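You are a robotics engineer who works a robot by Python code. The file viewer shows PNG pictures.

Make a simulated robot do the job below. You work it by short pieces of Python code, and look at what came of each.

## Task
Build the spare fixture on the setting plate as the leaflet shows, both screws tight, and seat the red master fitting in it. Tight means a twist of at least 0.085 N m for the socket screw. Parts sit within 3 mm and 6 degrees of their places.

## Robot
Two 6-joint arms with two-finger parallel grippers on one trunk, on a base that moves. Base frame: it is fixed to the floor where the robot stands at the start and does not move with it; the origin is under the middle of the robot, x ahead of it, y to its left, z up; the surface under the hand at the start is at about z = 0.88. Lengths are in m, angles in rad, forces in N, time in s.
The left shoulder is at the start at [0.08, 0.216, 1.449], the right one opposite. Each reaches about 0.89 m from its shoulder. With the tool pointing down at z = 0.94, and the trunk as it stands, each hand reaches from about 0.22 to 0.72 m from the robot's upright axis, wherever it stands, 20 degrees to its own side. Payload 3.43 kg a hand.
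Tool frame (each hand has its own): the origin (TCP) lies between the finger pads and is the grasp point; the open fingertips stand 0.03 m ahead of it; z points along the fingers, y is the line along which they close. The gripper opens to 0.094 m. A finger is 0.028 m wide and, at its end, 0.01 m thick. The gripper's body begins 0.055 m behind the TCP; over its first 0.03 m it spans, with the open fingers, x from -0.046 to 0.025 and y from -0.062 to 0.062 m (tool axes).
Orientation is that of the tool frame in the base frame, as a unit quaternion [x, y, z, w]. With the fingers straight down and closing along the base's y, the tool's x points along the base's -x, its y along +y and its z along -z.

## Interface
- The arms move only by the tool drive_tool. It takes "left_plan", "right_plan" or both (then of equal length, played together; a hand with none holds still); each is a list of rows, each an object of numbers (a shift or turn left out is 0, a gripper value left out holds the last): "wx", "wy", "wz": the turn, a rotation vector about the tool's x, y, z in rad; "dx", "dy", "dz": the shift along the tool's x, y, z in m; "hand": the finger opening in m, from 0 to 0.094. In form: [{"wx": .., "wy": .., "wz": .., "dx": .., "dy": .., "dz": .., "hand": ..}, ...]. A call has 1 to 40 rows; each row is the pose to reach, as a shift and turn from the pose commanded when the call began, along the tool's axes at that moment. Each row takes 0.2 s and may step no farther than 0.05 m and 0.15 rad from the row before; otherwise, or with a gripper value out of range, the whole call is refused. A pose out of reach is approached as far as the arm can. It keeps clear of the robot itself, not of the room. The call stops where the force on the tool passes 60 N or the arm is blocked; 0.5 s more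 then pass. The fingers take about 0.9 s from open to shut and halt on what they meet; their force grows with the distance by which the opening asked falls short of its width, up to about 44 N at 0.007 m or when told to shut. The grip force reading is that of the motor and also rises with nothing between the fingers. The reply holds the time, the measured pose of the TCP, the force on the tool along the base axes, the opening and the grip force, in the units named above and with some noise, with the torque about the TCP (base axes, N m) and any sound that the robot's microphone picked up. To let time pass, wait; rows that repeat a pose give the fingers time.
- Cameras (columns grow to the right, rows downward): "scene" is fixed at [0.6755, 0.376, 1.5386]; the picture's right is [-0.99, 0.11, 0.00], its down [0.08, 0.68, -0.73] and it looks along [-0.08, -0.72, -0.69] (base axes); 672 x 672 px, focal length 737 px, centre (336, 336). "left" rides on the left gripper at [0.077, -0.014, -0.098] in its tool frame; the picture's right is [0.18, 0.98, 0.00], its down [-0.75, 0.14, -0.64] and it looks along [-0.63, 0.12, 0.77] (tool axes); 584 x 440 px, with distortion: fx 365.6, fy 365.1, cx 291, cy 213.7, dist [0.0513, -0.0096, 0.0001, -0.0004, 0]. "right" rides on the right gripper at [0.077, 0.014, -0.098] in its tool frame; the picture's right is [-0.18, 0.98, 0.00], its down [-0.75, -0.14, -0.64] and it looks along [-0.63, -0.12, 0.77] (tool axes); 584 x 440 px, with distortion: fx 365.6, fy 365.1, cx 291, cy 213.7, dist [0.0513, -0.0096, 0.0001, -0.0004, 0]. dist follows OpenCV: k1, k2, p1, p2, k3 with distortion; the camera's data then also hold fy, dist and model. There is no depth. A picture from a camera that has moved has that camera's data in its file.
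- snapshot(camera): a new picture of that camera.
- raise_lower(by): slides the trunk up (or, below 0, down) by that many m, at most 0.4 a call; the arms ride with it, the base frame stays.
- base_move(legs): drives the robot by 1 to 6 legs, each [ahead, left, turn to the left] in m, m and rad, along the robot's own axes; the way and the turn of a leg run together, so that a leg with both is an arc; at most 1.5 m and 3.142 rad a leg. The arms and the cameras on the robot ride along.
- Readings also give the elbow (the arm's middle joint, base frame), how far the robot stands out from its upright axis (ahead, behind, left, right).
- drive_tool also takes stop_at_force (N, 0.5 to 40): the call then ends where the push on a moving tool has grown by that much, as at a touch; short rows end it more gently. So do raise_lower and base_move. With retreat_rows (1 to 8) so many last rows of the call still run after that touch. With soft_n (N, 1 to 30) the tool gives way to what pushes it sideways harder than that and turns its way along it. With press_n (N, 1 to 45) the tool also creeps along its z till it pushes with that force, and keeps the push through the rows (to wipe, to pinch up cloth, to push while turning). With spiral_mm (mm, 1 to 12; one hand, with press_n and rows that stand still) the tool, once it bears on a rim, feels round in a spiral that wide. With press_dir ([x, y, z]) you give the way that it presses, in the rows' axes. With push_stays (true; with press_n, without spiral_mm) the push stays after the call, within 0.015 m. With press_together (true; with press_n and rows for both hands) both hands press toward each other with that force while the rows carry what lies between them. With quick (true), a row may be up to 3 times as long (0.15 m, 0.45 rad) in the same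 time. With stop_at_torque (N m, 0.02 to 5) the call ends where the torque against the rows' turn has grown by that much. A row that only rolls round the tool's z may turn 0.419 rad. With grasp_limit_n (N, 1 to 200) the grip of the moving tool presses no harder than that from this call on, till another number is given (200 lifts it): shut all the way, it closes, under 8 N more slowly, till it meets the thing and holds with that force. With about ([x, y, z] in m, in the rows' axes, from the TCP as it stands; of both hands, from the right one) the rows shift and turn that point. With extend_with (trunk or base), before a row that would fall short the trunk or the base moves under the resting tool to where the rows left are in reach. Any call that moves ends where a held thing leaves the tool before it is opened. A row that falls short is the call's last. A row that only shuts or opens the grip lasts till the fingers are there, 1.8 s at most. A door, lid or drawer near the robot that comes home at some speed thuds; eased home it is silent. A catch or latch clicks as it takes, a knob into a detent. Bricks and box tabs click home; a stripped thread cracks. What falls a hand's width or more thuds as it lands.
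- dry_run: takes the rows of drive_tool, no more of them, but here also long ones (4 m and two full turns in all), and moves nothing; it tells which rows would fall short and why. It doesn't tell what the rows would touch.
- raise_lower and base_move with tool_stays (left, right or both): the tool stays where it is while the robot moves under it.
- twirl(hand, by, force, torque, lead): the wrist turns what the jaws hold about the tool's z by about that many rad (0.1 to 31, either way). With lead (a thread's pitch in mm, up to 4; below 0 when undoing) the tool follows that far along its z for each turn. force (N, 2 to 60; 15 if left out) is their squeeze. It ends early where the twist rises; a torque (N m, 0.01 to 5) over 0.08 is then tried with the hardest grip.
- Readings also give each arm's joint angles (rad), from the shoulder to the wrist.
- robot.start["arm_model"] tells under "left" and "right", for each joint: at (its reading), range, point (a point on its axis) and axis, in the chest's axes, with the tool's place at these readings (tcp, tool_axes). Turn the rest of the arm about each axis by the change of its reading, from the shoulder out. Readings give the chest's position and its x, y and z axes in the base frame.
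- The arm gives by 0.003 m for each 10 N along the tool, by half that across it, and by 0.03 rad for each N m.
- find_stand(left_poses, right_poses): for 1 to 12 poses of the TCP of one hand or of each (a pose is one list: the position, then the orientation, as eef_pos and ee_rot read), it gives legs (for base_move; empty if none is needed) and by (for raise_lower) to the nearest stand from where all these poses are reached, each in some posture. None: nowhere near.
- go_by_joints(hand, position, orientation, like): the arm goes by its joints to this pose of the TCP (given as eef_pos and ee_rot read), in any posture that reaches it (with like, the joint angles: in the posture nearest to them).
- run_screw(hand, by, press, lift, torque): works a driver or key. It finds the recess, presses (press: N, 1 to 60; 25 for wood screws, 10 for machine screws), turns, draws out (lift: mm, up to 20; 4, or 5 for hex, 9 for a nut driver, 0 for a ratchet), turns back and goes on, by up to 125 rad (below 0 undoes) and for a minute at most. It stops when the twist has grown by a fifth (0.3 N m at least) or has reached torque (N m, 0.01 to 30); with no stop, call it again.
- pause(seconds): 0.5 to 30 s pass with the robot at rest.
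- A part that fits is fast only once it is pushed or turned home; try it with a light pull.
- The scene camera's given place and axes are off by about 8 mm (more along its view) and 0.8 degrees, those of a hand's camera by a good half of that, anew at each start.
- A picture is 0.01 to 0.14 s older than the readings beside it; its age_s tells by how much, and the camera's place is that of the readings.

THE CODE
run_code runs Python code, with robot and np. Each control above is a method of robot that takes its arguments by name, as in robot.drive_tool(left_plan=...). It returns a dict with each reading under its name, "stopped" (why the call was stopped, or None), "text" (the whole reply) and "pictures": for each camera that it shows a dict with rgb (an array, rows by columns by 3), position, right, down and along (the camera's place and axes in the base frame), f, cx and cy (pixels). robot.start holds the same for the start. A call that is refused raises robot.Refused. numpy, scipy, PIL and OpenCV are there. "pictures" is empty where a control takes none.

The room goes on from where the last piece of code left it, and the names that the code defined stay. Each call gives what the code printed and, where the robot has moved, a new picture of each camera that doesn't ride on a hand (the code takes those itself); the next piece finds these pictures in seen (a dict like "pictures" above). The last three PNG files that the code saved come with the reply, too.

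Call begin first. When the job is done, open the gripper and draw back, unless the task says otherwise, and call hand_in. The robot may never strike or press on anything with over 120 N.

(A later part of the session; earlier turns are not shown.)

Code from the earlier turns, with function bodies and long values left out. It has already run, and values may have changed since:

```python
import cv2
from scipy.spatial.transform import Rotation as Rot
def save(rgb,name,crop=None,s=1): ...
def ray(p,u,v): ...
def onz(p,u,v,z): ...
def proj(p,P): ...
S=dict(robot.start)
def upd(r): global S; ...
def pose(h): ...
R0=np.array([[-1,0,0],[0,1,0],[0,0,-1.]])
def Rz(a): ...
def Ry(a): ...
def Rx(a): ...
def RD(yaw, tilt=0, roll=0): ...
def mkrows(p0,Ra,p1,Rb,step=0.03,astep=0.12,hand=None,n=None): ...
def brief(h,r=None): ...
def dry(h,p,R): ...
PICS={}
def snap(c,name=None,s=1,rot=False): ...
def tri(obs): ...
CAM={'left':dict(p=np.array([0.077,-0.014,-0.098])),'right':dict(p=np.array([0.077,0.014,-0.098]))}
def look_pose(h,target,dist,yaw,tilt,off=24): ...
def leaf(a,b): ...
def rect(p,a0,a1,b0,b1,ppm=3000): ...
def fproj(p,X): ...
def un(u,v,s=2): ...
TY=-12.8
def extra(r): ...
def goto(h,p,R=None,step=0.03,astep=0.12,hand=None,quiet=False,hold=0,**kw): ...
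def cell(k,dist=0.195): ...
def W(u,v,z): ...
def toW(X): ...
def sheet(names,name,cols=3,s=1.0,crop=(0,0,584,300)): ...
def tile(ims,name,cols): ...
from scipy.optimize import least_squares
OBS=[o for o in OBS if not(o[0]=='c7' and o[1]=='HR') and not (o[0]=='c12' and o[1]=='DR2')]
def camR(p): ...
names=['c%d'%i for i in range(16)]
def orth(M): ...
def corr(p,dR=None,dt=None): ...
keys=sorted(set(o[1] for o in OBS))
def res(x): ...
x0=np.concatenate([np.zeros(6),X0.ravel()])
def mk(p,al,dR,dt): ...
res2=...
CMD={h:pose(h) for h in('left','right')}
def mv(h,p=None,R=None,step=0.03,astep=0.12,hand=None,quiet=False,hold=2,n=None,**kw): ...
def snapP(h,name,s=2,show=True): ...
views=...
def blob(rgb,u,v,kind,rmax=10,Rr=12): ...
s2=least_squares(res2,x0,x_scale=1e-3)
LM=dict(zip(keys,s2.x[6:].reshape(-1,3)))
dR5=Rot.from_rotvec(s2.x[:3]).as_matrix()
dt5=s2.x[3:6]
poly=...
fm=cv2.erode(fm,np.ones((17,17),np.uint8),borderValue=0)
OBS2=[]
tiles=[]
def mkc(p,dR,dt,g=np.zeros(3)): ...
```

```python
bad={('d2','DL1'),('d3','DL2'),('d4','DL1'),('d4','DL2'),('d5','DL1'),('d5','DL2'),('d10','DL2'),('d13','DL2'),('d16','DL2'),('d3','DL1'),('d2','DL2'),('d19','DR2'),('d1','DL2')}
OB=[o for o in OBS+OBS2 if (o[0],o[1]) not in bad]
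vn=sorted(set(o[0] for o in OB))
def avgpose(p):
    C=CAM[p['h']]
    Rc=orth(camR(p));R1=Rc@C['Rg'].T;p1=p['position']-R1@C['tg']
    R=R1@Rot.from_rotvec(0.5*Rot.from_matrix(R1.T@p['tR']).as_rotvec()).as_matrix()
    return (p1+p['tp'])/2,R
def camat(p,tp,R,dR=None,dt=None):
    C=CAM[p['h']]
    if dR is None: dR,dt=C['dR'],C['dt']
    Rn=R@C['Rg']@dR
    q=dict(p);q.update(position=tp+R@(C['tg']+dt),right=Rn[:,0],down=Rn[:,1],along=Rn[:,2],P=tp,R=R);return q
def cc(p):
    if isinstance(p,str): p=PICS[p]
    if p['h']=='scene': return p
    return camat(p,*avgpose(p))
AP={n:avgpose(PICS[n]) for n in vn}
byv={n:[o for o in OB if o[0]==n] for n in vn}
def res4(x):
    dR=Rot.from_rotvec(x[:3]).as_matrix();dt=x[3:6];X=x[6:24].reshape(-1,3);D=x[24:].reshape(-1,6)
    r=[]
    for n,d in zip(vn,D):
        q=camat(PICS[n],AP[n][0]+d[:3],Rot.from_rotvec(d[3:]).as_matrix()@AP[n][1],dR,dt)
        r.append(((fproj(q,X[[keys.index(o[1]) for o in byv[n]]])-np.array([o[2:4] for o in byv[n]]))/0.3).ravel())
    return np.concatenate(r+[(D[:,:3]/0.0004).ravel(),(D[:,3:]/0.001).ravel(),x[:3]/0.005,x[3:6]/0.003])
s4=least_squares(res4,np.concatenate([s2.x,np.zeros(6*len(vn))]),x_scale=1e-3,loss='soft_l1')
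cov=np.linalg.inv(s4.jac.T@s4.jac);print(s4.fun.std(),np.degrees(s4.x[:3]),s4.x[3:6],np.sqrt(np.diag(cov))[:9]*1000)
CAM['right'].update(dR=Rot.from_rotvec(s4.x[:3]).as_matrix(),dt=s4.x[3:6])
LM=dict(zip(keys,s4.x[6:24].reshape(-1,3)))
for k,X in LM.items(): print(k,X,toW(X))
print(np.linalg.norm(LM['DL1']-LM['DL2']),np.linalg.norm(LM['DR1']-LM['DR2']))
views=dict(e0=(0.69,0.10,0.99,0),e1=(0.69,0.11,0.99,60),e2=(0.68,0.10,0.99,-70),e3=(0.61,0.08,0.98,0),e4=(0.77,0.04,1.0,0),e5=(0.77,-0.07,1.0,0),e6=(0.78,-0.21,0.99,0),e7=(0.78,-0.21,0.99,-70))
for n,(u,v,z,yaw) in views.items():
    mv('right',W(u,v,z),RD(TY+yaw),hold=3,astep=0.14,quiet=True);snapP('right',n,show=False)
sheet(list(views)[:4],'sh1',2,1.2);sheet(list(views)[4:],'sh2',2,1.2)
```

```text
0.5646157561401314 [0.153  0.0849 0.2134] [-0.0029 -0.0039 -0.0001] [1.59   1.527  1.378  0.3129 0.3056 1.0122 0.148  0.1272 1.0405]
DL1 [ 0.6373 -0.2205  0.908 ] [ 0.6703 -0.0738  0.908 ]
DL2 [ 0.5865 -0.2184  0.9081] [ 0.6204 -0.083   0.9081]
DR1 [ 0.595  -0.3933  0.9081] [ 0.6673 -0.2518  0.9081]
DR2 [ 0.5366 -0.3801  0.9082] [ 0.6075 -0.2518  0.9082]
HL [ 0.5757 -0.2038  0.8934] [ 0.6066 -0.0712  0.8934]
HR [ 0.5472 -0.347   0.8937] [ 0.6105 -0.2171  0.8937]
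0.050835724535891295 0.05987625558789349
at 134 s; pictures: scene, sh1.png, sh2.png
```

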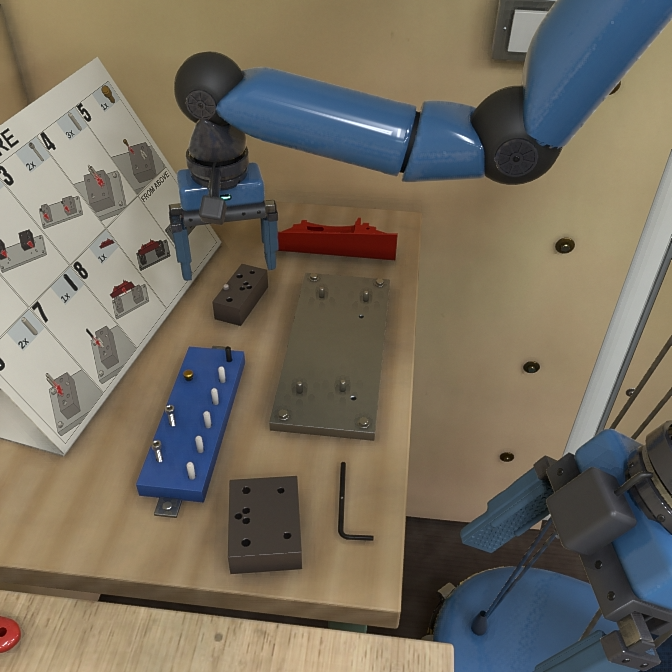

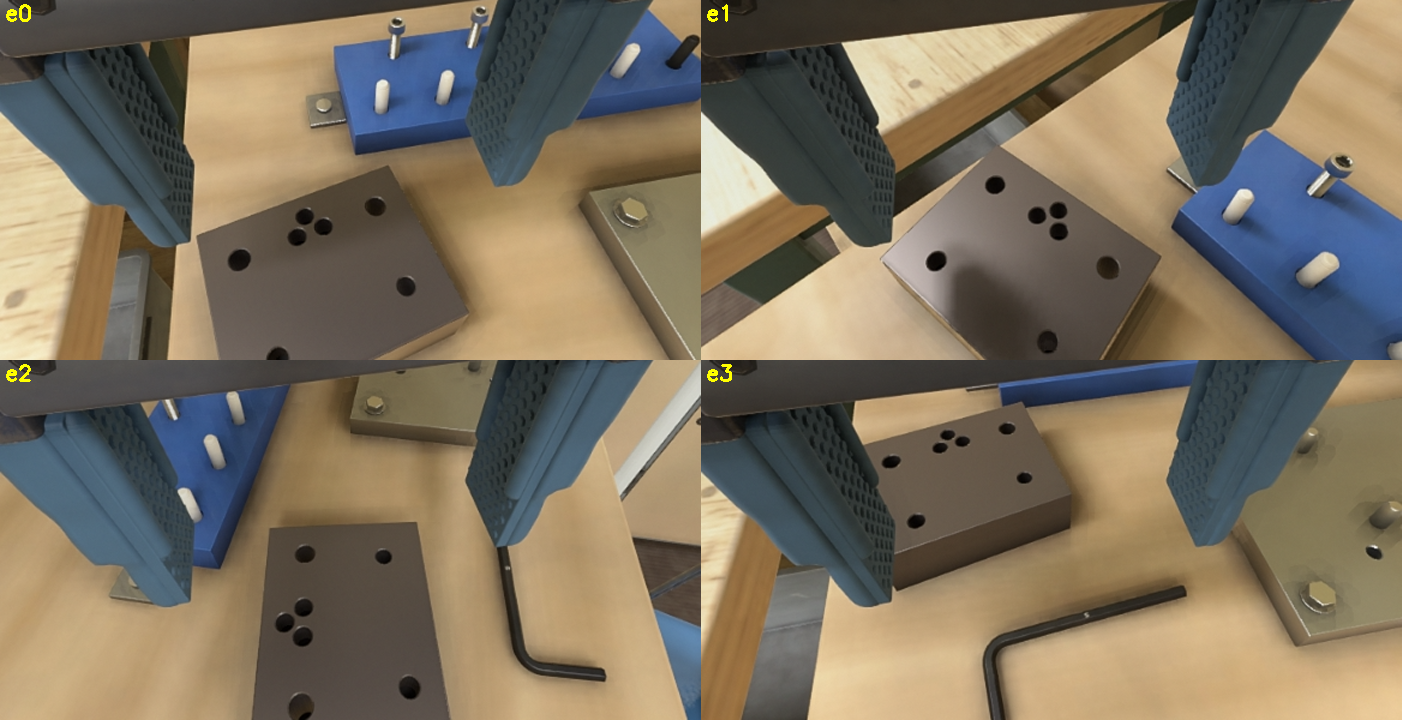

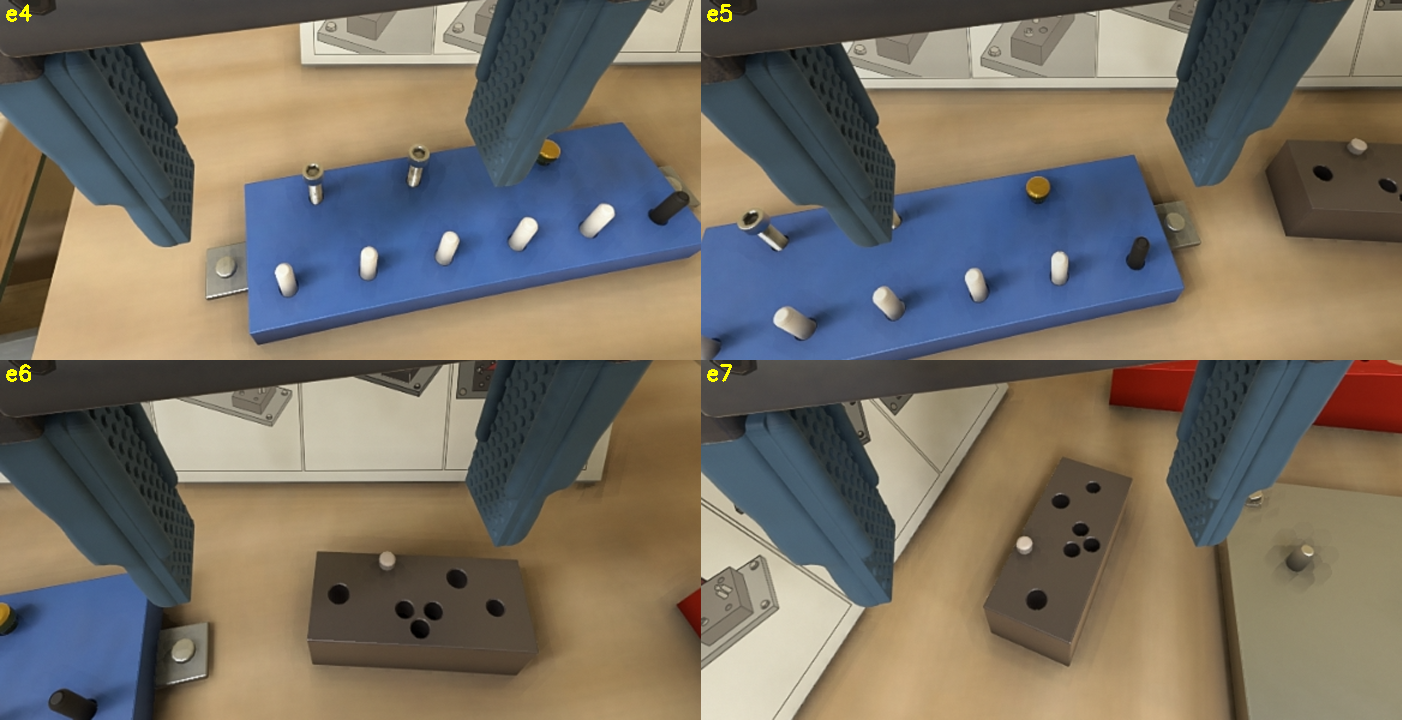

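```python
def sh(X,Y,s=1.2,w=701,h=360): return 583-((X%w)+0.5)/s+0.5,299-((Y%h)+0.5)/s+0.5
pk={'WB':{
'e0':dict(D1=(239,259),D2=(375,206),C1=(297,237),C2=(323,226),C3=(304,216),S=(405,286),k1=(198,236),k2=(388,166),k3=(468,314)),
'e1':dict(D1=(995,185),D2=(1108,267),C1=(1037,215),C2=(1059,231),C3=(1058,210),B=(936,261),S=(1047,341),k1=(1001,146),k2=(1161,257),k4=(881,259)),
'e2':dict(D2=(305,553),S=(383,556),C2=(303,607),C1=(303,636),C3=(284,622),B=(409,687),k2=(270,528),k3=(416,522)),
'e3':dict(D1=(891,461),D2=(1007,428),C1=(940,447),C2=(962,441),C3=(948,435),S=(1024,478),B=(916,521),k2=(1021,402),k3=(1071,494))},
'NB':{
'e6':dict(D1=(338,593),D2=(457,578),S=(495,607),C1=(404,609),C2=(433,610),C3=(419,629),p=(387,558),k1=(316,551),k2=(517,560),k3=(537,652),k4=(308,639)),
'e7':dict(D1=(1037,599),D2=(1060,500),S=(1093,487),C1=(1072,549),C2=(1080,529),C3=(1091,545),p=(1024,543),k1=(984,604),k2=(1063,458),k3=(1132,478),k4=(1071,641))}}
BK={}
for b,d in pk.items():
    BK[b]={}
    for k in sorted(set(sum([list(x) for x in d.values()],[]))):
        ob=[]
        for n in d:
            if k in d[n]:
                u,v=sh(*d[n][k]);q=cc(n)
                if k[0] in 'DCSB':
                    bb=blob(q['rgb'],u,v,'H',rmax=9.5 if k[0]=='C' else 11,Rr=14)
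                    if np.hypot(bb[0]-u,bb[1]-v)<1.2: u,v=bb[:2]
                ob.append((q,u,v))
        if len(ob)>1:
            X,e=tri(ob);BK[b][k]=X;print(b,k,toW(X),np.round(e*1000,1))
        else: BK[b][k]=onz(*ob[0],0.904);print(b,k,toW(BK[b][k]))
    B=BK[b];print(np.linalg.norm(B['D1']-B['D2']),np.linalg.norm(B['S']-B['D2']),np.linalg.norm(B['S']-B['D1']),np.linalg.norm(B['C1']-B['C2']),np.linalg.norm(B['C1']-B['C3']))
for s in 'LR': print(s,np.linalg.norm((LM['H'+s]-LM['D'+s+'2'])[:2]),np.linalg.norm((LM['H'+s]-LM['D'+s+'1'])[:2]))
print('table',toW(tri([(cc('e6'),*sh(312,663)),(cc('e7'),*sh(1069,665))])[0]))
```

```text
WB B [0.6512 0.13   0.9107] [0.4 0.3 0.3]
WB C1 [0.6935 0.1187 0.9107] [0.4 0.4 0.5 0.3]
WB C2 [0.6958 0.1074 0.9107] [0.4 0.4 0.5 0.3]
WB C3 [0.7018 0.1145 0.9107] [0.4 0.4 0.5 0.3]
WB D1 [0.689  0.1427 0.9098] [0.3 0.3 0.2]
WB D2 [0.7005 0.0838 0.9108] [0.5 0.4 0.6 0.3]
WB S [0.6659 0.0797 0.911 ] [0.5 0.3 0.5 0.2]
WB k1 [0.7051 0.1607 0.9046] [0.6 0.6]
WB k2 [0.7196 0.073  0.9106] [0.6 0.5 0.6 0.4]
WB k3 [0.6523 0.0597 0.911 ] [0.6 0.8 0.2]
WB k4 [0.6354 0.1487 0.904 ]
0.0600722419106567 0.034867324997113175 0.06706214136289075 0.011538170741948505 0.009335626674142497
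NB C1 [ 0.7722 -0.2336  0.9124] [0.2 0.2]
NB C2 [ 0.7695 -0.2448  0.9124] [0.2 0.2]
NB C3 [ 0.7637 -0.2375  0.9125] [0.2 0.2]
NB D1 [ 0.7836 -0.2088  0.9123] [0.2 0.2]
NB D2 [ 0.7808 -0.2588  0.9127] [0.2 0.2]
NB S [ 0.7661 -0.2695  0.9126] [0.2 0.2]
NB k1 [ 0.8037 -0.2026  0.9151] [0. 0.]
NB k2 [ 0.7838 -0.2872  0.9124] [0.8 0.8]
NB k3 [ 0.7473 -0.2778  0.9135] [0.2 0.2]
NB k4 [ 0.7675 -0.1942  0.9143] [0.3 0.3]
NB p [ 0.7932 -0.2316  0.9169] [0.4 0.4]
0.050105369306910494 0.018202294434035114 0.06321868109352569 0.011474500441949543 0.009274149564024187
L 0.01816637211216447 0.06382684161264877
R 0.0348318770186571 0.06658834438270228
table [ 0.7674 -0.1938  0.8846]
at 134 s; pictures: none, as the robot has not moved
```

```python
mv('right',W(0.70,-0.18,0.99),RD(TY-30),quiet=True)
mv('right',W(0.64,-0.155,0.95),RD(TY),hand=0.0,hold=4)
snapP('right','closed')
r=mv('right',W(0.64,-0.155,0.93),quiet=True)
r=mv('right',W(0.64,-0.155,0.918),step=0.001,stop_at_force=3,hold=0)
p=snapP('right','touch');print(cc(p)['P'])
r=upd(robot.pause(seconds=0.5));print(S['right_mean force'],S['right_eef_pos'])
mv('right',W(0.64,-0.155,0.96))
```

```text
right t=137.6 p [ 0.5896 -0.2921  0.9482] ypr [-12.97  -0.14  -0.21] F [0.2, 0.3, -0.3] T [0.0, -0.01, -0.02] w 0.0 gf 34.7 stop: None
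right t=140.8 p [ 0.5905 -0.2922  0.9244] ypr [-12.97  -0.14  -0.21] F [0.1, -0.3, 0.5] T [0.01, -0.03, -0.02] w 0.0 gf 33.9 stop: stopped in row 10 (right hand): the force on the tool changed by as much as was asked; the commanded pose now lies on the row's line, as far along as the tool got
   >> stopped in row 10 (right hand): the force on the tool changed by as much as was asked; the commanded pose now lies on the row's line, as far along as the tool got
[ 0.59   -0.2929  0.9234]
[-0.25, -0.28, 0.85] [0.5905, -0.2922, 0.9244]
right t=142.2 p [ 0.589  -0.2931  0.9596] ypr [-12.97  -0.27  -0.32] F [0.3, -0.4, -0.1] T [0.02, 0.0, -0.01] w 0.0 gf 34.3 stop: None
at 142 s; pictures: scene, closed.png, touch.png
```

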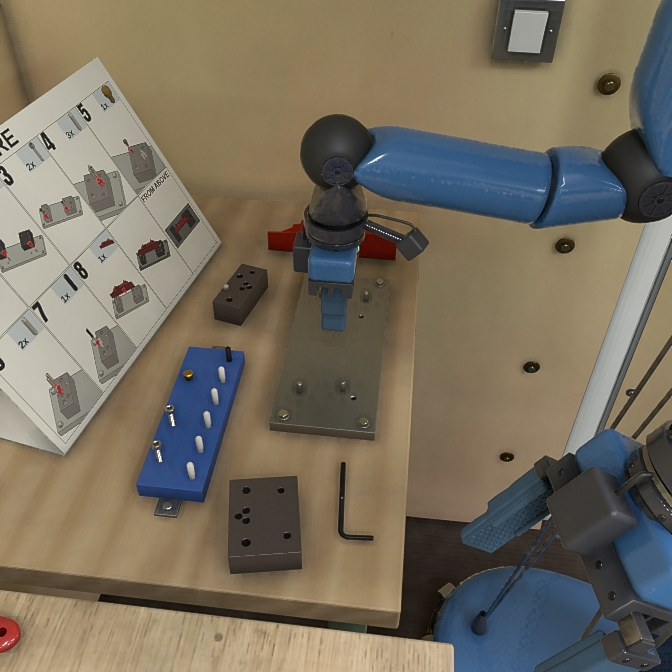

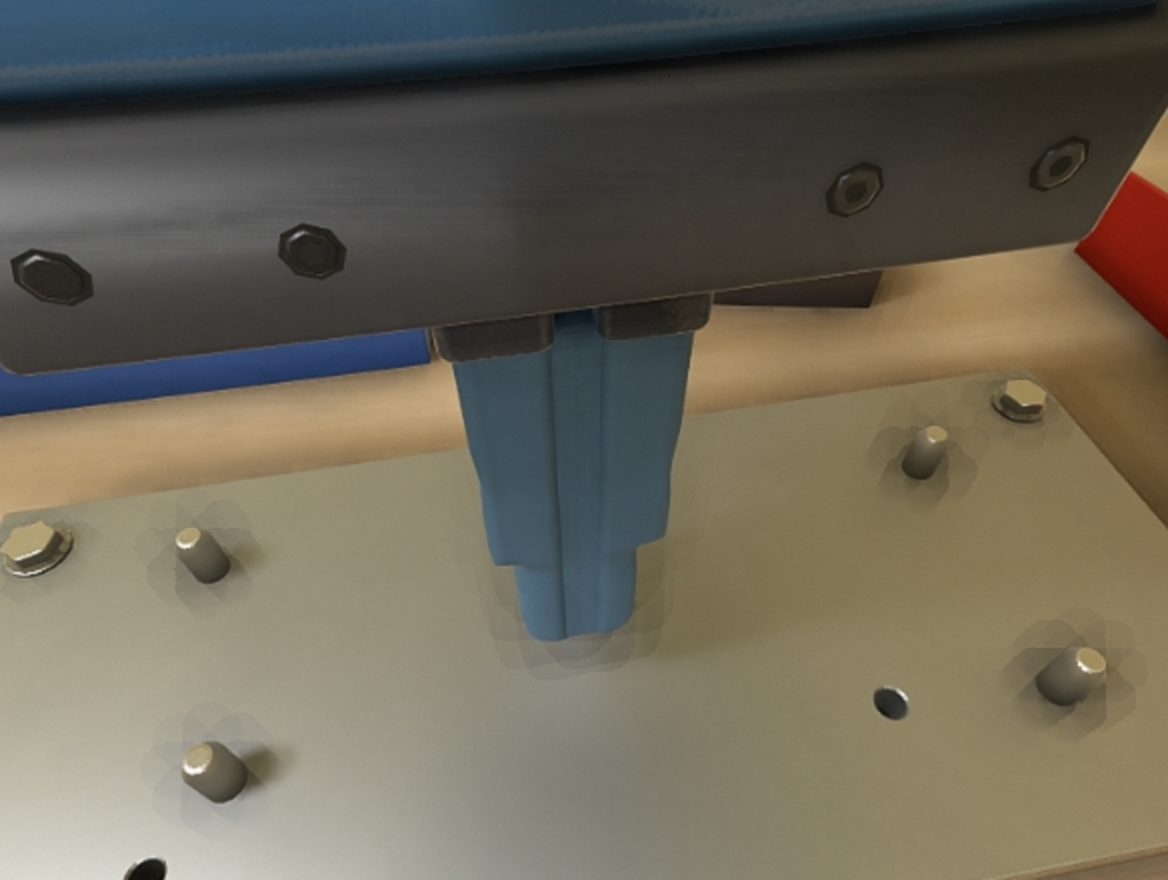

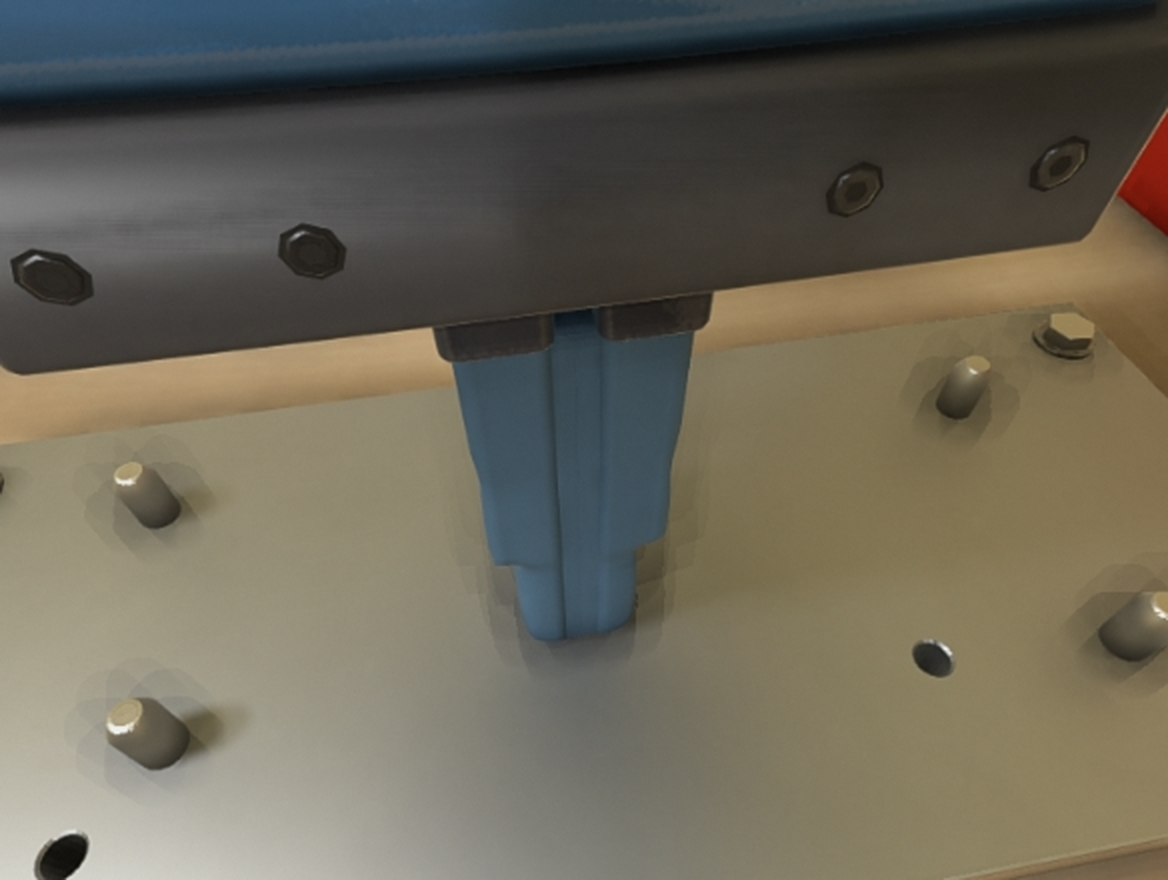

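```python
def track(q,pts,kinds=None,**kw):
    out={}
    for k,X in pts.items():
        u,v=fproj(q,X)[0]
        if not(8<u<575 and 8<v<431): continue
        kind=kinds or k[0]
        b=blob(q['rgb'],u,v,kind,**kw)
        if b: b=blob(q['rgb'],b[0],b[1],kind,**kw)
        if b: out[k]=b[:2]
    return out
base=W(0.62,-0.155,0.95)
mv('right',base,RD(TY),quiet=True)
seq=[(0,0,0),(.5,0,0),(1,0,0),(1.5,0,0),(1,0,0),(.5,0,0),(0,0,0),(0,.5,0),(0,1,0),(0,1.5,0),(0,1,0),(0,.5,0),(0,0,0),(0,0,-5),(0,0,-10),(0,0,-5),(0,0,0),(0,0,10),(0,0,0)]
for d in seq:
    mv('right',base+W(*d)/1000,quiet=True);p=snapP('right','x',show=False);q=cc(p)
    t=track(q,{k:LM[k] for k in('HL','HR','DL1','DR1','DL2','DR2')})
    def f(x):
        qq=camat(p,q['P']+x[:3],Rot.from_rotvec(x[3:]).as_matrix()@q['R'])
        return np.concatenate([((fproj(qq,[LM[k] for k in t])-np.array(list(t.values())))/0.3).ravel(),x[:3]/0.0007,x[3:]/0.001])
    s=least_squares(f,np.zeros(6),x_scale=1e-3,loss='soft_l1')
    print(d,'vis',np.round(toW(q['P']+s.x[:3]-base)*1000,2),'avg',np.round(toW(q['P']-base)*1000,2),'tp',np.round(toW(p['tp']-base)*1000,2),len(t),round(s.fun.std(),2))
q=cc('touch')
print([un(583,635),fproj(q,q['P']+q['R']@np.array([0.014,0,0.03]))], un(574,315),fproj(q,q['P']+q['R']@np.array([0.014,0,-0.04])))
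```

```text
(0, 0, 0) vis [-1.72 -0.01  0.51] avg [-1.96  0.64  0.27] tp [-2.88  0.69 -0.4 ] 6 0.86
(0.5, 0, 0) vis [-0.22 -1.2  -0.04] avg [ 0.38 -1.1  -0.09] tp [ 0.48 -1.01  0.4 ] 6 1.09
(1, 0, 0) vis [-0.21 -1.19 -0.25] avg [ 0.37 -1.05 -0.34] tp [ 0.48 -1.01  0.2 ] 6 1.01
(1.5, 0, 0) vis [ 1.07 -1.24 -1.23] avg [ 1.02 -1.61 -2.33] tp [ 1.33 -2.05 -2.7 ] 6 1.01
(1, 0, 0) vis [-0.04 -1.18 -0.43] avg [ 0.1  -1.53 -0.05] tp [-0.71 -0.26 -0.4 ] 6 1.02
(0.5, 0, 0) vis [ 0.05 -1.16 -0.45] avg [ 0.2  -1.51 -0.05] tp [-0.62 -0.23 -0.4 ] 6 0.92
(0, 0, 0) vis [-1.02 -1.07 -0.5 ] avg [-1.01 -0.67 -0.72] tp [-0.41 -0.7  -1.2 ] 6 0.9
(0, 0.5, 0) vis [-0.94 -1.05 -0.51] avg [-0.91 -0.64 -0.73] tp [-0.31 -0.68 -1.2 ] 6 0.78
(0, 1, 0) vis [-0.94 -0.08  0.16] avg [-0.53  0.42 -0.09] tp [-0.55  0.4  -0.2 ] 6 1.03
(0, 1.5, 0) vis [-0.9  -0.12 -0.13] avg [-0.51  0.33 -0.3 ] tp [-0.53  0.3  -0.4 ] 6 0.96
(0, 1, 0) vis [-0.94 -0.12 -0.1 ] avg [-0.51  0.33 -0.3 ] tp [-0.53  0.3  -0.4 ] 6 0.95
(0, 0.5, 0) vis [-2.02 -0.35  0.76] avg [-2.07 -0.56  1.56] tp [-2.21  0.02  1.6 ] 6 0.8
(0, 0, 0) vis [-1.95 -0.37  0.77] avg [-1.93 -0.53  1.56] tp [-2.11  0.04  1.6 ] 6 0.87
(0, 0, -5) vis [-1.54 -1.54 -4.44] avg [-1.77 -1.86 -4.18] tp [-1.97 -1.05 -3.5 ] 6 1.03
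(0, 0, -10) vis [-1.53 -1.24 -9.68] avg [ -1.71  -0.99 -10.24] tp [ -1.28  -0.49 -10.3 ] 6 1.24
(0, 0, -5) vis [-1.44 -1.27 -4.89] avg [-1.24 -1.1  -4.62] tp [-2.09 -0.98 -4.6 ] 6 0.88
(0, 0, 0) vis [-1.4  -1.33  0.57] avg [-1.46 -1.3   0.41] tp [-1.04 -0.64 -0.4 ] 6 0.74
(0, 0, 10) vis [-2.66 -0.39 10.65] avg [-2.88 -0.56 10.72] tp [-3.4  -1.07 11.2 ] 6 0.73
(0, 0, 0) vis [-2.8  -1.71  0.58] avg [-2.96 -2.55  0.99] tp [-3.45 -2.21  0.7 ] 6 1.05
[(291.75, 121.75), array([[291.727 , 120.5961]])] (296.25, 281.75) [[293.3298 257.9559]]
at 157 s; pictures: scene
```

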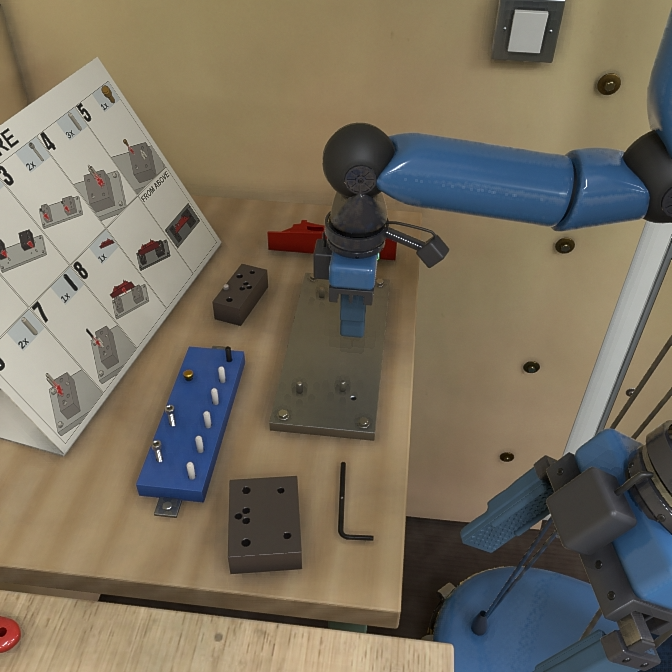

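```python
def overlay(name,pts,out=None,crop=None,s=2,q=None):
    q=q or cc(name);a=q['rgb']
    big=cv2.resize(a,None,fx=s,fy=s,interpolation=cv2.INTER_CUBIC)
    for X in pts:
        u,v=(fproj(q,X)[0]+0.5)*s-0.5
        cv2.drawMarker(big,(int(round(u)),int(round(v))),(0,255,0),cv2.MARKER_CROSS,7,1)
    if crop: big=big[crop[1]*s:crop[3]*s,crop[0]*s:crop[2]*s]
    save(big[::-1,::-1].copy() if q['h']!='scene' else big,out or name)
NBc=W(0.7756,-0.2405,0.9125)
mv('right',W(0.66,-0.18,0.99),RD(TY+20),hand=0.06,quiet=True)
mv('right',NBc+[0,0,0.055],RD(TY+76.5),hand=0.06,hold=3)
snapP('right','g1',show=False);overlay('g1',list(BK['NB'].values()),crop=(80,0,500,300),s=3)
```

```text
right t=160.4 p [ 0.6989 -0.4077  0.9674] ypr [63.44 -0.12  0.19] F [0.1, -0.4, 0.5] T [0.01, -0.01, -0.03] w 0.0603 gf 0.0 stop: None
at 160 s; pictures: scene, g1.png
```

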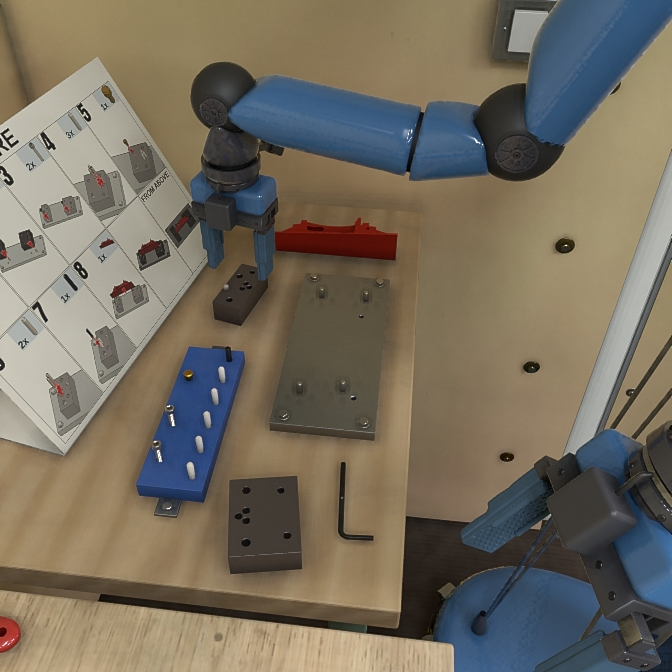

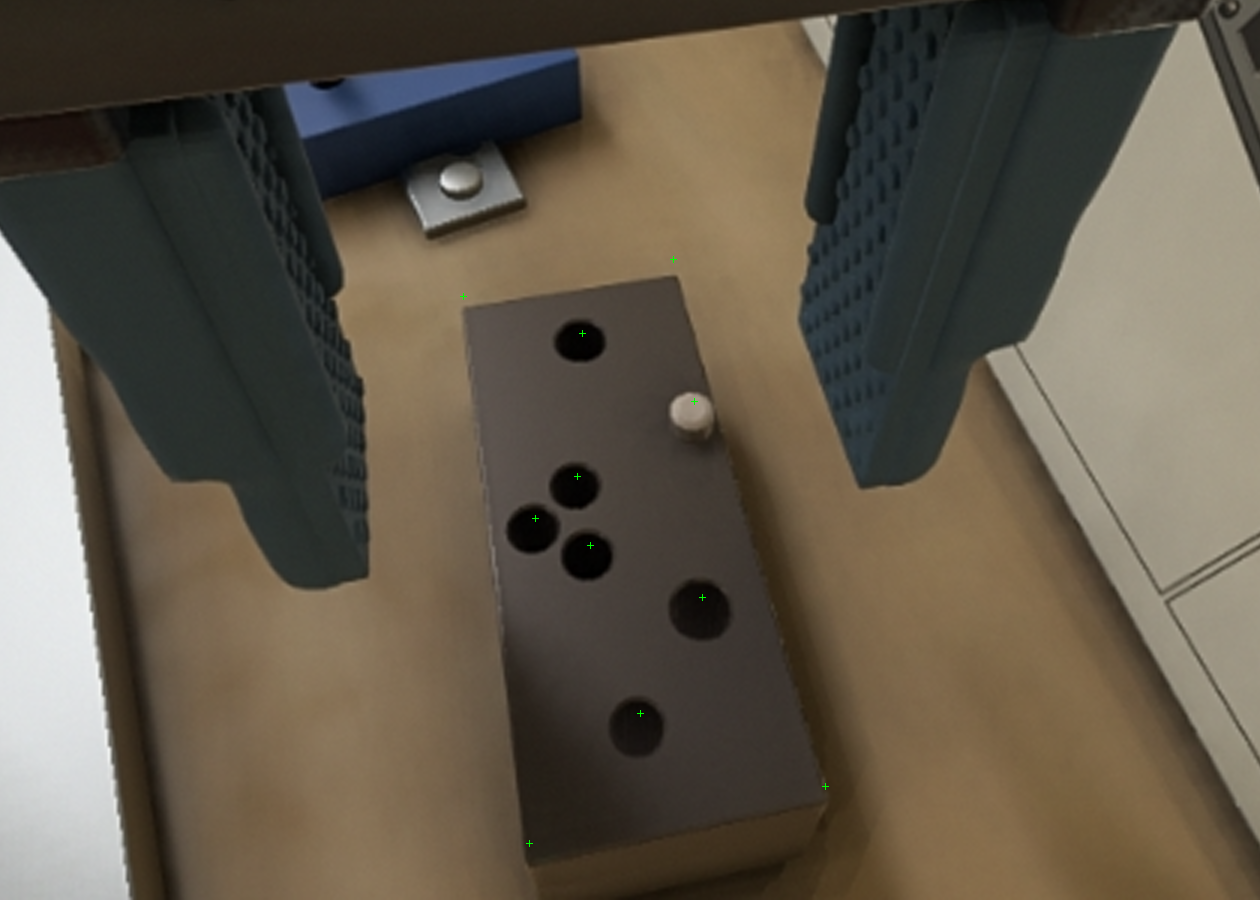

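```python
from scipy.ndimage import map_coordinates,gaussian_filter,gaussian_filter1d
def gray(q): return q['rgb'].astype(float).mean(2)
def samp(g,uv): return map_coordinates(g,[uv[:,1],uv[:,0]],order=3,mode='nearest',prefilter=False) if 0 else map_coordinates(g,[uv[:,1],uv[:,0]],order=1,mode='nearest')
def circ(q,X,r,search=0.003,sign=1,A=None,g=None,angs=None):
    """fit circle (dark inside if sign=1) in the plane through X spanned by A[:,0],A[:,1]"""
    if g is None: g=np.log(gaussian_filter(gray(q),0.6)+12)
    if A is None: A=np.eye(3)
    th=np.linspace(0,2*np.pi,40,endpoint=False) if angs is None else np.radians(angs)
    E=np.outer(np.cos(th),A[:,0])+np.outer(np.sin(th),A[:,1])
    X=np.array(X,float)
    if search>0:
        ds=np.arange(-search,search+1e-9,0.0003);aa,bb=np.meshgrid(ds,ds)
        Cs=X+np.outer(aa.ravel(),A[:,0])+np.outer(bb.ravel(),A[:,1])
        o=samp(g,fproj(q,(Cs[:,None]+E[None]*(r+0.0006)).reshape(-1,3))).reshape(len(Cs),-1)
        i=samp(g,fproj(q,(Cs[:,None]+E[None]*(r-0.0006)).reshape(-1,3))).reshape(len(Cs),-1)
        sc_=np.tanh(sign*(o-i)/0.4).mean(1);X=Cs[sc_.argmax()]
    rs=np.arange(-0.0011,0.0011,0.00005)
    for it in range(2):
        pr=samp(g,fproj(q,(X+E[:,None]*(r+rs)[None,:,None]).reshape(-1,3))).reshape(len(th),-1)
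        pr=np.exp(pr)
        d=sign*gaussian_filter1d(pr,3,axis=1,order=1)
        j=d.argmax(1);w=d.max(1);w=np.clip(w/np.median(w),0,1)*((j>1)&(j<len(rs)-2))
        rr=r+rs[j]
        f=lambda x:w*(rr-x[2]-x[0]*np.cos(th)-x[1]*np.sin(th))*1000
        s=least_squares(lambda x:np.append(f(x),(x[2]-r)*1000),[0,0,r],x_scale=1e-3,loss='soft_l1',f_scale=0.1)
        X=X+s.x[0]*A[:,0]+s.x[1]*A[:,1];r=s.x[2]
    return X,r,np.sqrt((s.fun**2).mean())
HR_={'D1':0.0042,'D2':0.0042,'S':0.0034,'C1':0.0035,'C2':0.0035,'C3':0.0035,'B':0.0035}
def retri(B,views,ks,verbose=True):
    for k in ks:
        ob=[];rs=[]
        for n in views:
            q=cc(n);u,v=fproj(q,B[k])[0]
            if not(15<u<570 and 14<v<280): continue
            X,r,e=circ(q,B[k],HR_[k]);ob.append((q,*fproj(q,X)[0]));rs.append((round(r*1000,2),round(e,2)))
        X,e=tri(ob);B[k]=X
        if verbose: print(k,toW(X),np.round(e*1000,1),rs)
retri(BK['NB'],['e6','e7','g1'],['D1','D2','S','C1','C2','C3'])
retri(BK['WB'],['e0','e1','e2','e3'],['D1','D2','S','B','C1','C2','C3'])
```

```text
D1 [ 0.7835 -0.2092  0.9114] [0.7 0.1 0.8] [(np.float64(4.32), np.float64(0.11)), (np.float64(4.27), np.float64(0.09)), (np.float64(4.32), np.float64(0.13))]
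D2 [ 0.7808 -0.2596  0.9114] [0.8 0.1 0.9] [(np.float64(4.29), np.float64(0.11)), (np.float64(4.28), np.float64(0.14)), (np.float64(4.34), np.float64(0.11))]
S [ 0.7659 -0.2703  0.9115] [0.8 0.1 0.9] [(np.float64(3.53), np.float64(0.1)), (np.float64(3.48), np.float64(0.15)), (np.float64(3.64), np.float64(0.08))]
C1 [ 0.772  -0.2342  0.9114] [0.8 0.1 0.8] [(np.float64(3.7), np.float64(0.11)), (np.float64(3.67), np.float64(0.14)), (np.float64(3.86), np.float64(0.11))]
C2 [ 0.7693 -0.2454  0.9114] [0.7 0.1 0.8] [(np.float64(3.71), np.float64(0.08)), (np.float64(3.65), np.float64(0.12)), (np.float64(3.78), np.float64(0.1))]
C3 [ 0.7636 -0.2381  0.9114] [0.7 0.1 0.8] [(np.float64(3.69), np.float64(0.09)), (np.float64(3.64), np.float64(0.11)), (np.float64(3.92), np.float64(0.11))]
D1 [0.6889 0.1426 0.91  ] [0.3 0.4 0.3] [(np.float64(4.39), np.float64(0.08)), (np.float64(4.47), np.float64(0.11)), (np.float64(4.3), np.float64(0.15))]
D2 [0.7005 0.0837 0.9109] [0.5 0.4 0.6 0.4] [(np.float64(4.37), np.float64(0.14)), (np.float64(4.43), np.float64(0.13)), (np.float64(4.36), np.float64(0.11)), (np.float64(4.23), np.float64(0.16))]
S [0.6658 0.0797 0.9111] [0.5 0.5 0.2] [(np.float64(3.57), np.float64(0.09)), (np.float64(3.52), np.float64(0.1)), (np.float64(3.49), np.float64(0.16))]
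B [0.6512 0.1299 0.9109] [0.4 0.3 0.4] [(np.float64(3.97), np.float64(0.08)), (np.float64(3.75), np.float64(0.07)), (np.float64(3.76), np.float64(0.13))]
C1 [0.6935 0.1186 0.9109] [0.4 0.4 0.5 0.3] [(np.float64(3.72), np.float64(0.11)), (np.float64(3.82), np.float64(0.1)), (np.float64(3.75), np.float64(0.08)), (np.float64(3.69), np.float64(0.14))]
C2 [0.6958 0.1073 0.9109] [0.4 0.4 0.5 0.3] [(np.float64(3.76), np.float64(0.12)), (np.float64(3.82), np.float64(0.08)), (np.float64(3.75), np.float64(0.08)), (np.float64(3.69), np.float64(0.13))]
C3 [0.7018 0.1145 0.9109] [0.4 0.4 0.5 0.3] [(np.float64(3.75), np.float64(0.12)), (np.float64(3.81), np.float64(0.09)), (np.float64(3.74), np.float64(0.08)), (np.float64(3.61), np.float64(0.18))]
at 160 s; pictures: none, as the robot has not moved
```

```python
def grip(h,w,rows=2,**kw):
    r=upd(robot.drive_tool(**{h+'_plan':[{'hand':float(w)}]*rows},**kw));brief(h);extra(r);return r
def shift(h,d,**kw): return mv(h,CMD[h][0]+np.array(d,float),**kw)
def fmean(h,t=0.8):
    r=upd(robot.pause(seconds=t));return np.array(S[h+'_mean force'])
NBc=W(0.7755,-0.2412,0.911)
mv('right',NBc+[0,0,0.009],stop_at_force=8,step=0.005)
grip('right',0.0)
shift('right',[0,0,0.03],step=0.006)
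print(fmean('right'))
snapP('right','h1',s=2)
```

```text
right t=163.0 p [ 0.7021 -0.4094  0.9194] ypr [63.44 -0.12  0.19] F [-0.5, -0.2, -0.1] T [0.0, -0.01, -0.01] w 0.0603 gf 0.1 stop: None
right t=164.4 p [ 0.7016 -0.4087  0.9198] ypr [63.76 -0.06  0.1 ] F [-0.5, -0.7, 0.3] T [-0.12, 0.09, -0.03] w 0.0391 gf 44.0 stop: None
right t=166.1 p [ 0.7019 -0.4076  0.9504] ypr [63.76 -0.06  0.1 ] F [1.0, 0.5, -1.4] T [-0.02, 0.04, 0.02] w 0.0391 gf 44.1 stop: None
[ 0.4   0.02 -1.45]
at 167 s; pictures: scene, h1.png
```

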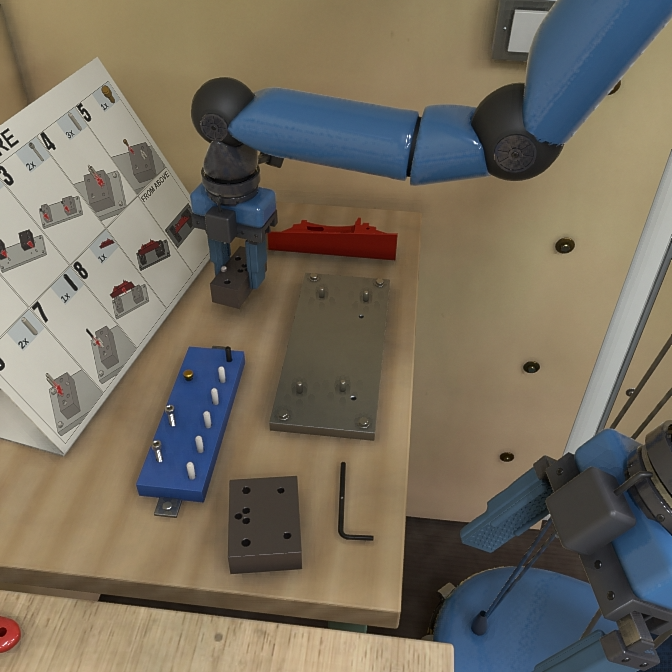

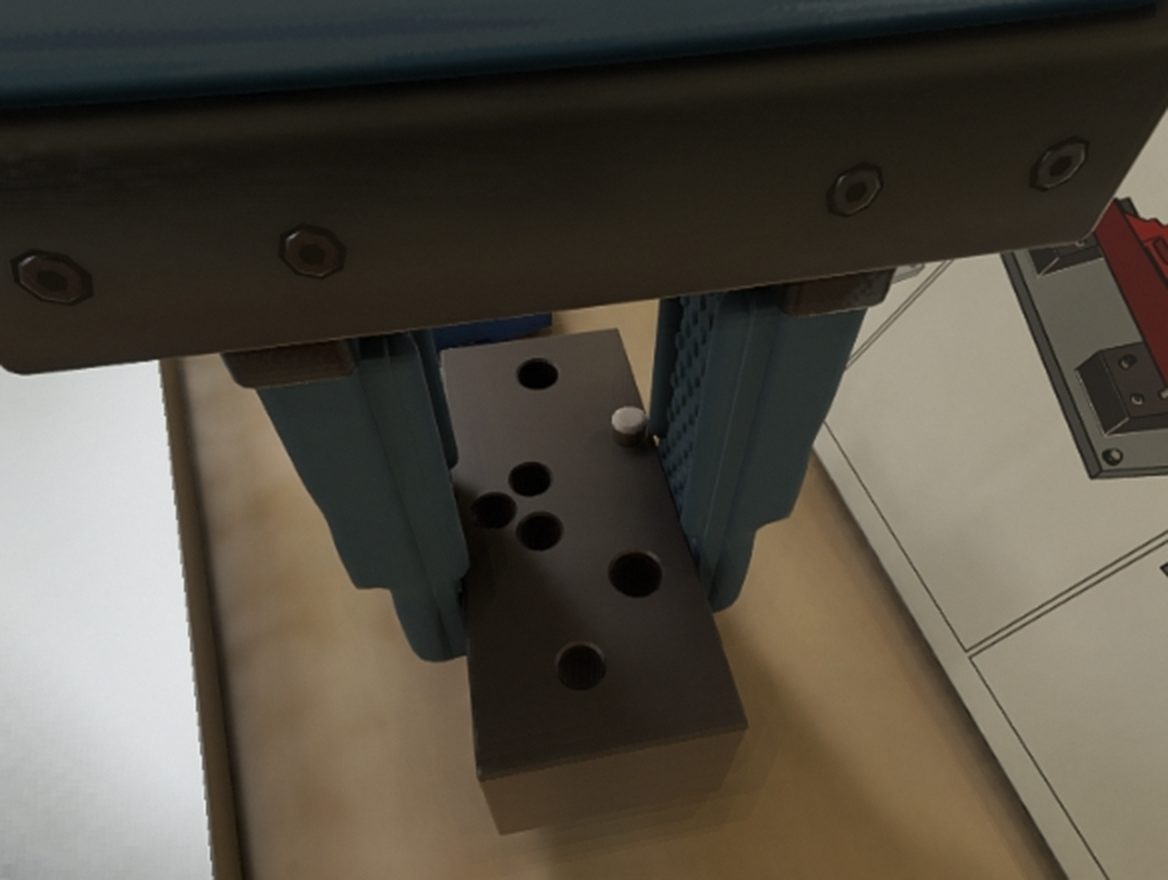

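```python
shift('right',[0,0,0.03],quiet=True)
mv('right',W(0.64,-0.17,0.98),RD(TY+40),quiet=True,step=0.02)
mv('right',W(0.64,-0.13,0.96),RD(TY),step=0.02)
snapP('right','h2',s=2)
def tocam_tool(q,X): return q['R'].T@(np.array(X)-q['P'])
def fromtool(q,x): return q['P']+q['R']@np.array(x)
Rg=RD(TY+76.5);Pg=NBc+[0,0,0.009]
inh={k:Rg.T@(BK['NB'][k]-Pg) for k in ['D1','D2','S','C1','C2','C3']}
for n in('h1','h2'):
    q=cc(n)
    for k,x in inh.items():
        X,r,e=circ(q,fromtool(q,x),HR_[k],A=q['R']);print(n,k,x*1000,tocam_tool(q,X)*1000,round(r*1000,2),round(e,2))
```

```text
right t=171.8 p [ 0.5938 -0.2702  0.9596] ypr [-12.97   0.21  -0.14] F [-1.2, -0.7, -1.3] T [0.02, -0.01, 0.0] w 0.0391 gf 43.8 stop: None
h1 D1 [-33.0231  -0.3281   8.6398] [-35.1747   0.3263   8.6398] 4.38 0.22
h1 D2 [16.6894 -9.4347  8.566 ] [14.6846 -8.6995  8.566 ] 4.3 0.11
h1 S [30.5664  2.5377  8.5165] [28.7831  3.0635  8.5165] 3.54 0.1
h1 C1 [-6.0215  5.0027  8.571 ] [-8.3561  5.613   8.571 ] 4.0 0.08
h1 C2 [5.5469 5.0041 8.6079] [3.157  5.5709 8.6079] 4.02 0.06
h1 C3 [-0.265  12.3195  8.5857] [-2.6357 12.8219  8.5857] 3.96 0.08
h2 D1 [-33.0231  -0.3281   8.6398] [-34.9477   0.3509   8.6398] 4.26 0.17
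h2 D2 [16.6894 -9.4347  8.566 ] [14.7589 -8.7241  8.566 ] 4.32 0.1
h2 S [30.5664  2.5377  8.5165] [28.7248  3.2333  8.5165] 3.56 0.08
h2 C1 [-6.0215  5.0027  8.571 ] [-8.0004  5.721   8.571 ] 3.74 0.15
h2 C2 [5.5469 5.0041 8.6079] [3.6297 5.6797 8.6079] 3.69 0.1
h2 C3 [-0.265  12.3195  8.5857] [-2.2505 12.733   8.5857] 3.73 0.17
at 172 s; pictures: scene, h2.png
```

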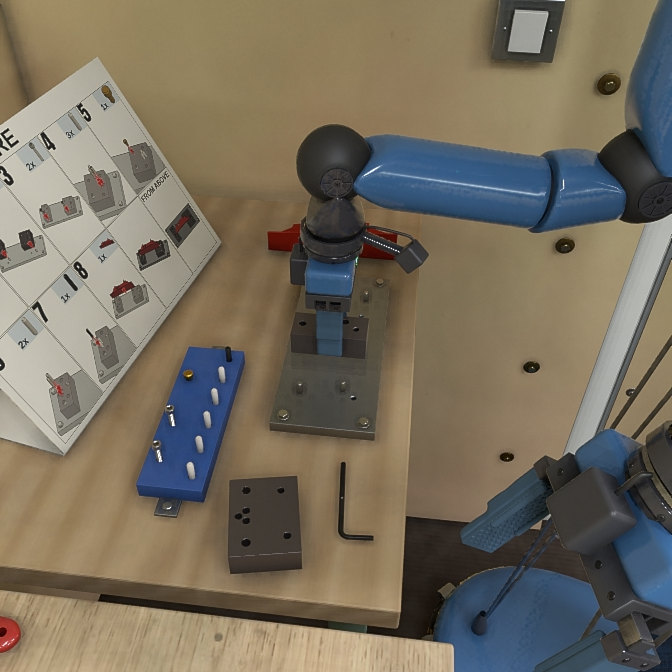

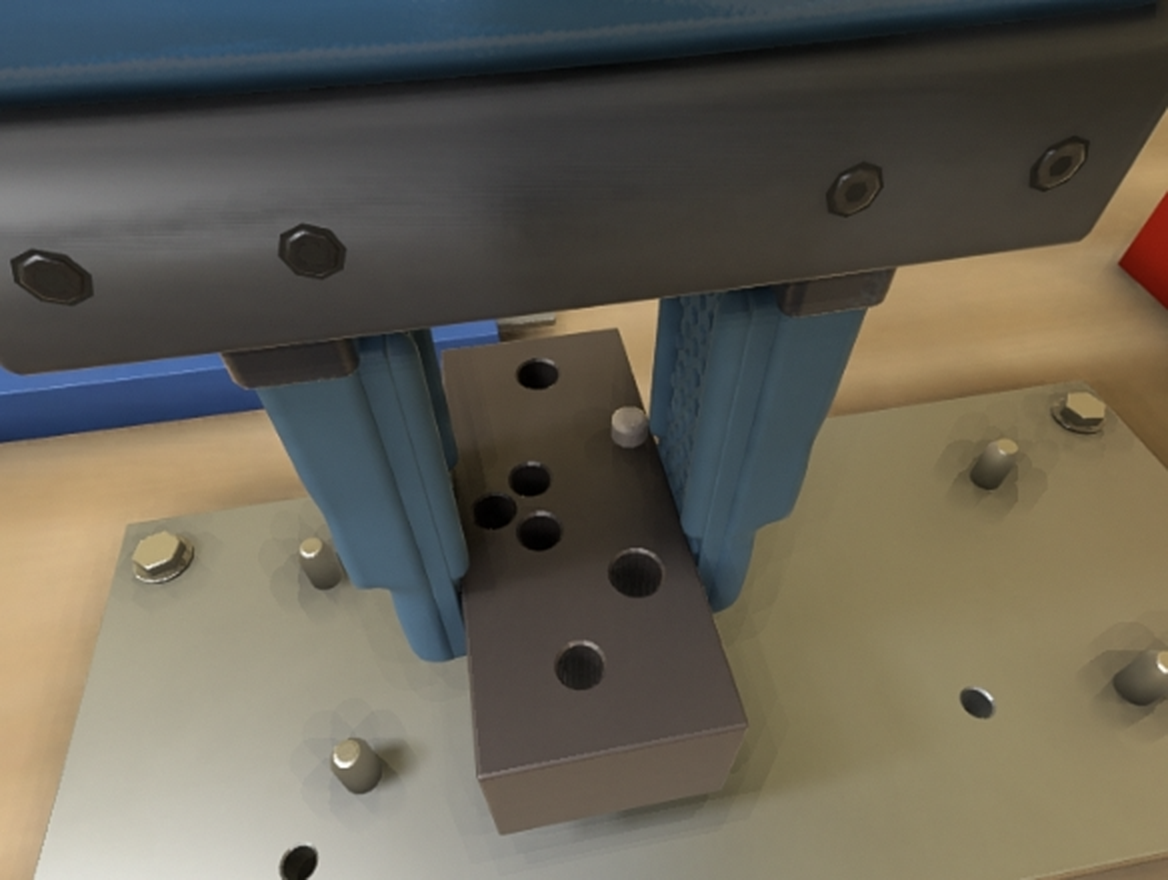

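```python
q=cc('h2')
inh={k:tocam_tool(q,circ(q,fromtool(q,x),HR_[k],A=q['R'])[0]) for k,x in inh.items()}
def ontool(q,u,v,axis,val):
    o,d=ray(q,u,v);o=tocam_tool(q,o);d=q['R'].T@d;return o+d*(val-o[axis])/d[axis]
c1=ontool(q,*un(478,779),2,0.0086);print(c1,ontool(q,*un(499,833),0,c1[0]))
def fit2d(src_tool,dst,z):
    a=np.array([R0@x for x in src_tool])[:,:2];b=np.array(dst)[:,:2]
    ac,bc=a-a.mean(0),b-b.mean(0)
    ang=np.arctan2((ac[:,0]*bc[:,1]-ac[:,1]*bc[:,0]).sum(),(ac*bc).sum())
    Rr=Rz(np.degrees(ang));t=b.mean(0)-Rr[:2,:2]@a.mean(0)
    print('fit resid',np.round((a@Rr[:2,:2].T+t-b)*1000,2).tolist(),'yaw',np.degrees(ang))
    return np.array([t[0],t[1],z]),Rr@R0
def est(h):
    return cc(snapP(h,'x',show=False))
def settle(h,P,R,tol=0.0006,it=4,meas=None,verbose=True):
    for i in range(it+1):
        q=(meas or est)(h)
        dp=np.array(P)-q['P'];dw=Rot.from_matrix(R@q['R'].T).as_rotvec()
        if verbose: print('  err mm',np.round(toW(dp)*1000,2),'deg',np.round(np.degrees(dw),2))
        if (np.linalg.norm(dp[:2])<tol and abs(dp[2])<0.0012 and np.linalg.norm(dw)<0.005) or i==it: break
        g=0.9 if i==0 else 0.6
        mv(h,CMD[h][0]+dp*g,Rot.from_rotvec(dw*g*(np.linalg.norm(dw)>0.003)).as_matrix()@CMD[h][1],quiet=True)
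    return q
Pn,Rn=fit2d([inh['D1'],inh['D2'],inh['S']],[LM['DL1'],LM['DL2'],LM['HL']],0.951)
print(toW(Pn))
mv('right',Pn+[0,0,0.009],Rn,quiet=True);mv('right',Pn,Rn)
q=settle('right',Pn,Rn)
snapP('right','h3',s=2)
```

```text
[0.0416 0.0197 0.0086] [0.0416 0.0195 0.0383]
fit resid [[-0.14, 0.01], [0.17, -0.07], [-0.03, 0.06]] yaw -12.60713265543314
[ 0.6353 -0.0743  0.951 ]
right t=173.6 p [ 0.6021 -0.215   0.9471] ypr [-12.86   0.11  -0.01] F [-0.6, -0.7, -1.8] T [0.01, -0.03, -0.02] w 0.0391 gf 44.3 stop: None
  err mm [0.91 1.41 3.44] deg [-0.   -0.11  0.22]
  err mm [-0.48 -1.09 -0.64] deg [-0.07 -0.12 -0.27]
  err mm [ 0.64  1.57 -1.95] deg [-0.04 -0.16 -0.23]
  err mm [-0.17 -0.36 -1.06] deg [0.02 0.33 0.18]
  err mm [ 1.05 -0.49 -0.3 ] deg [-0.02  0.35  0.15]
at 176 s; pictures: scene, h3.png
```

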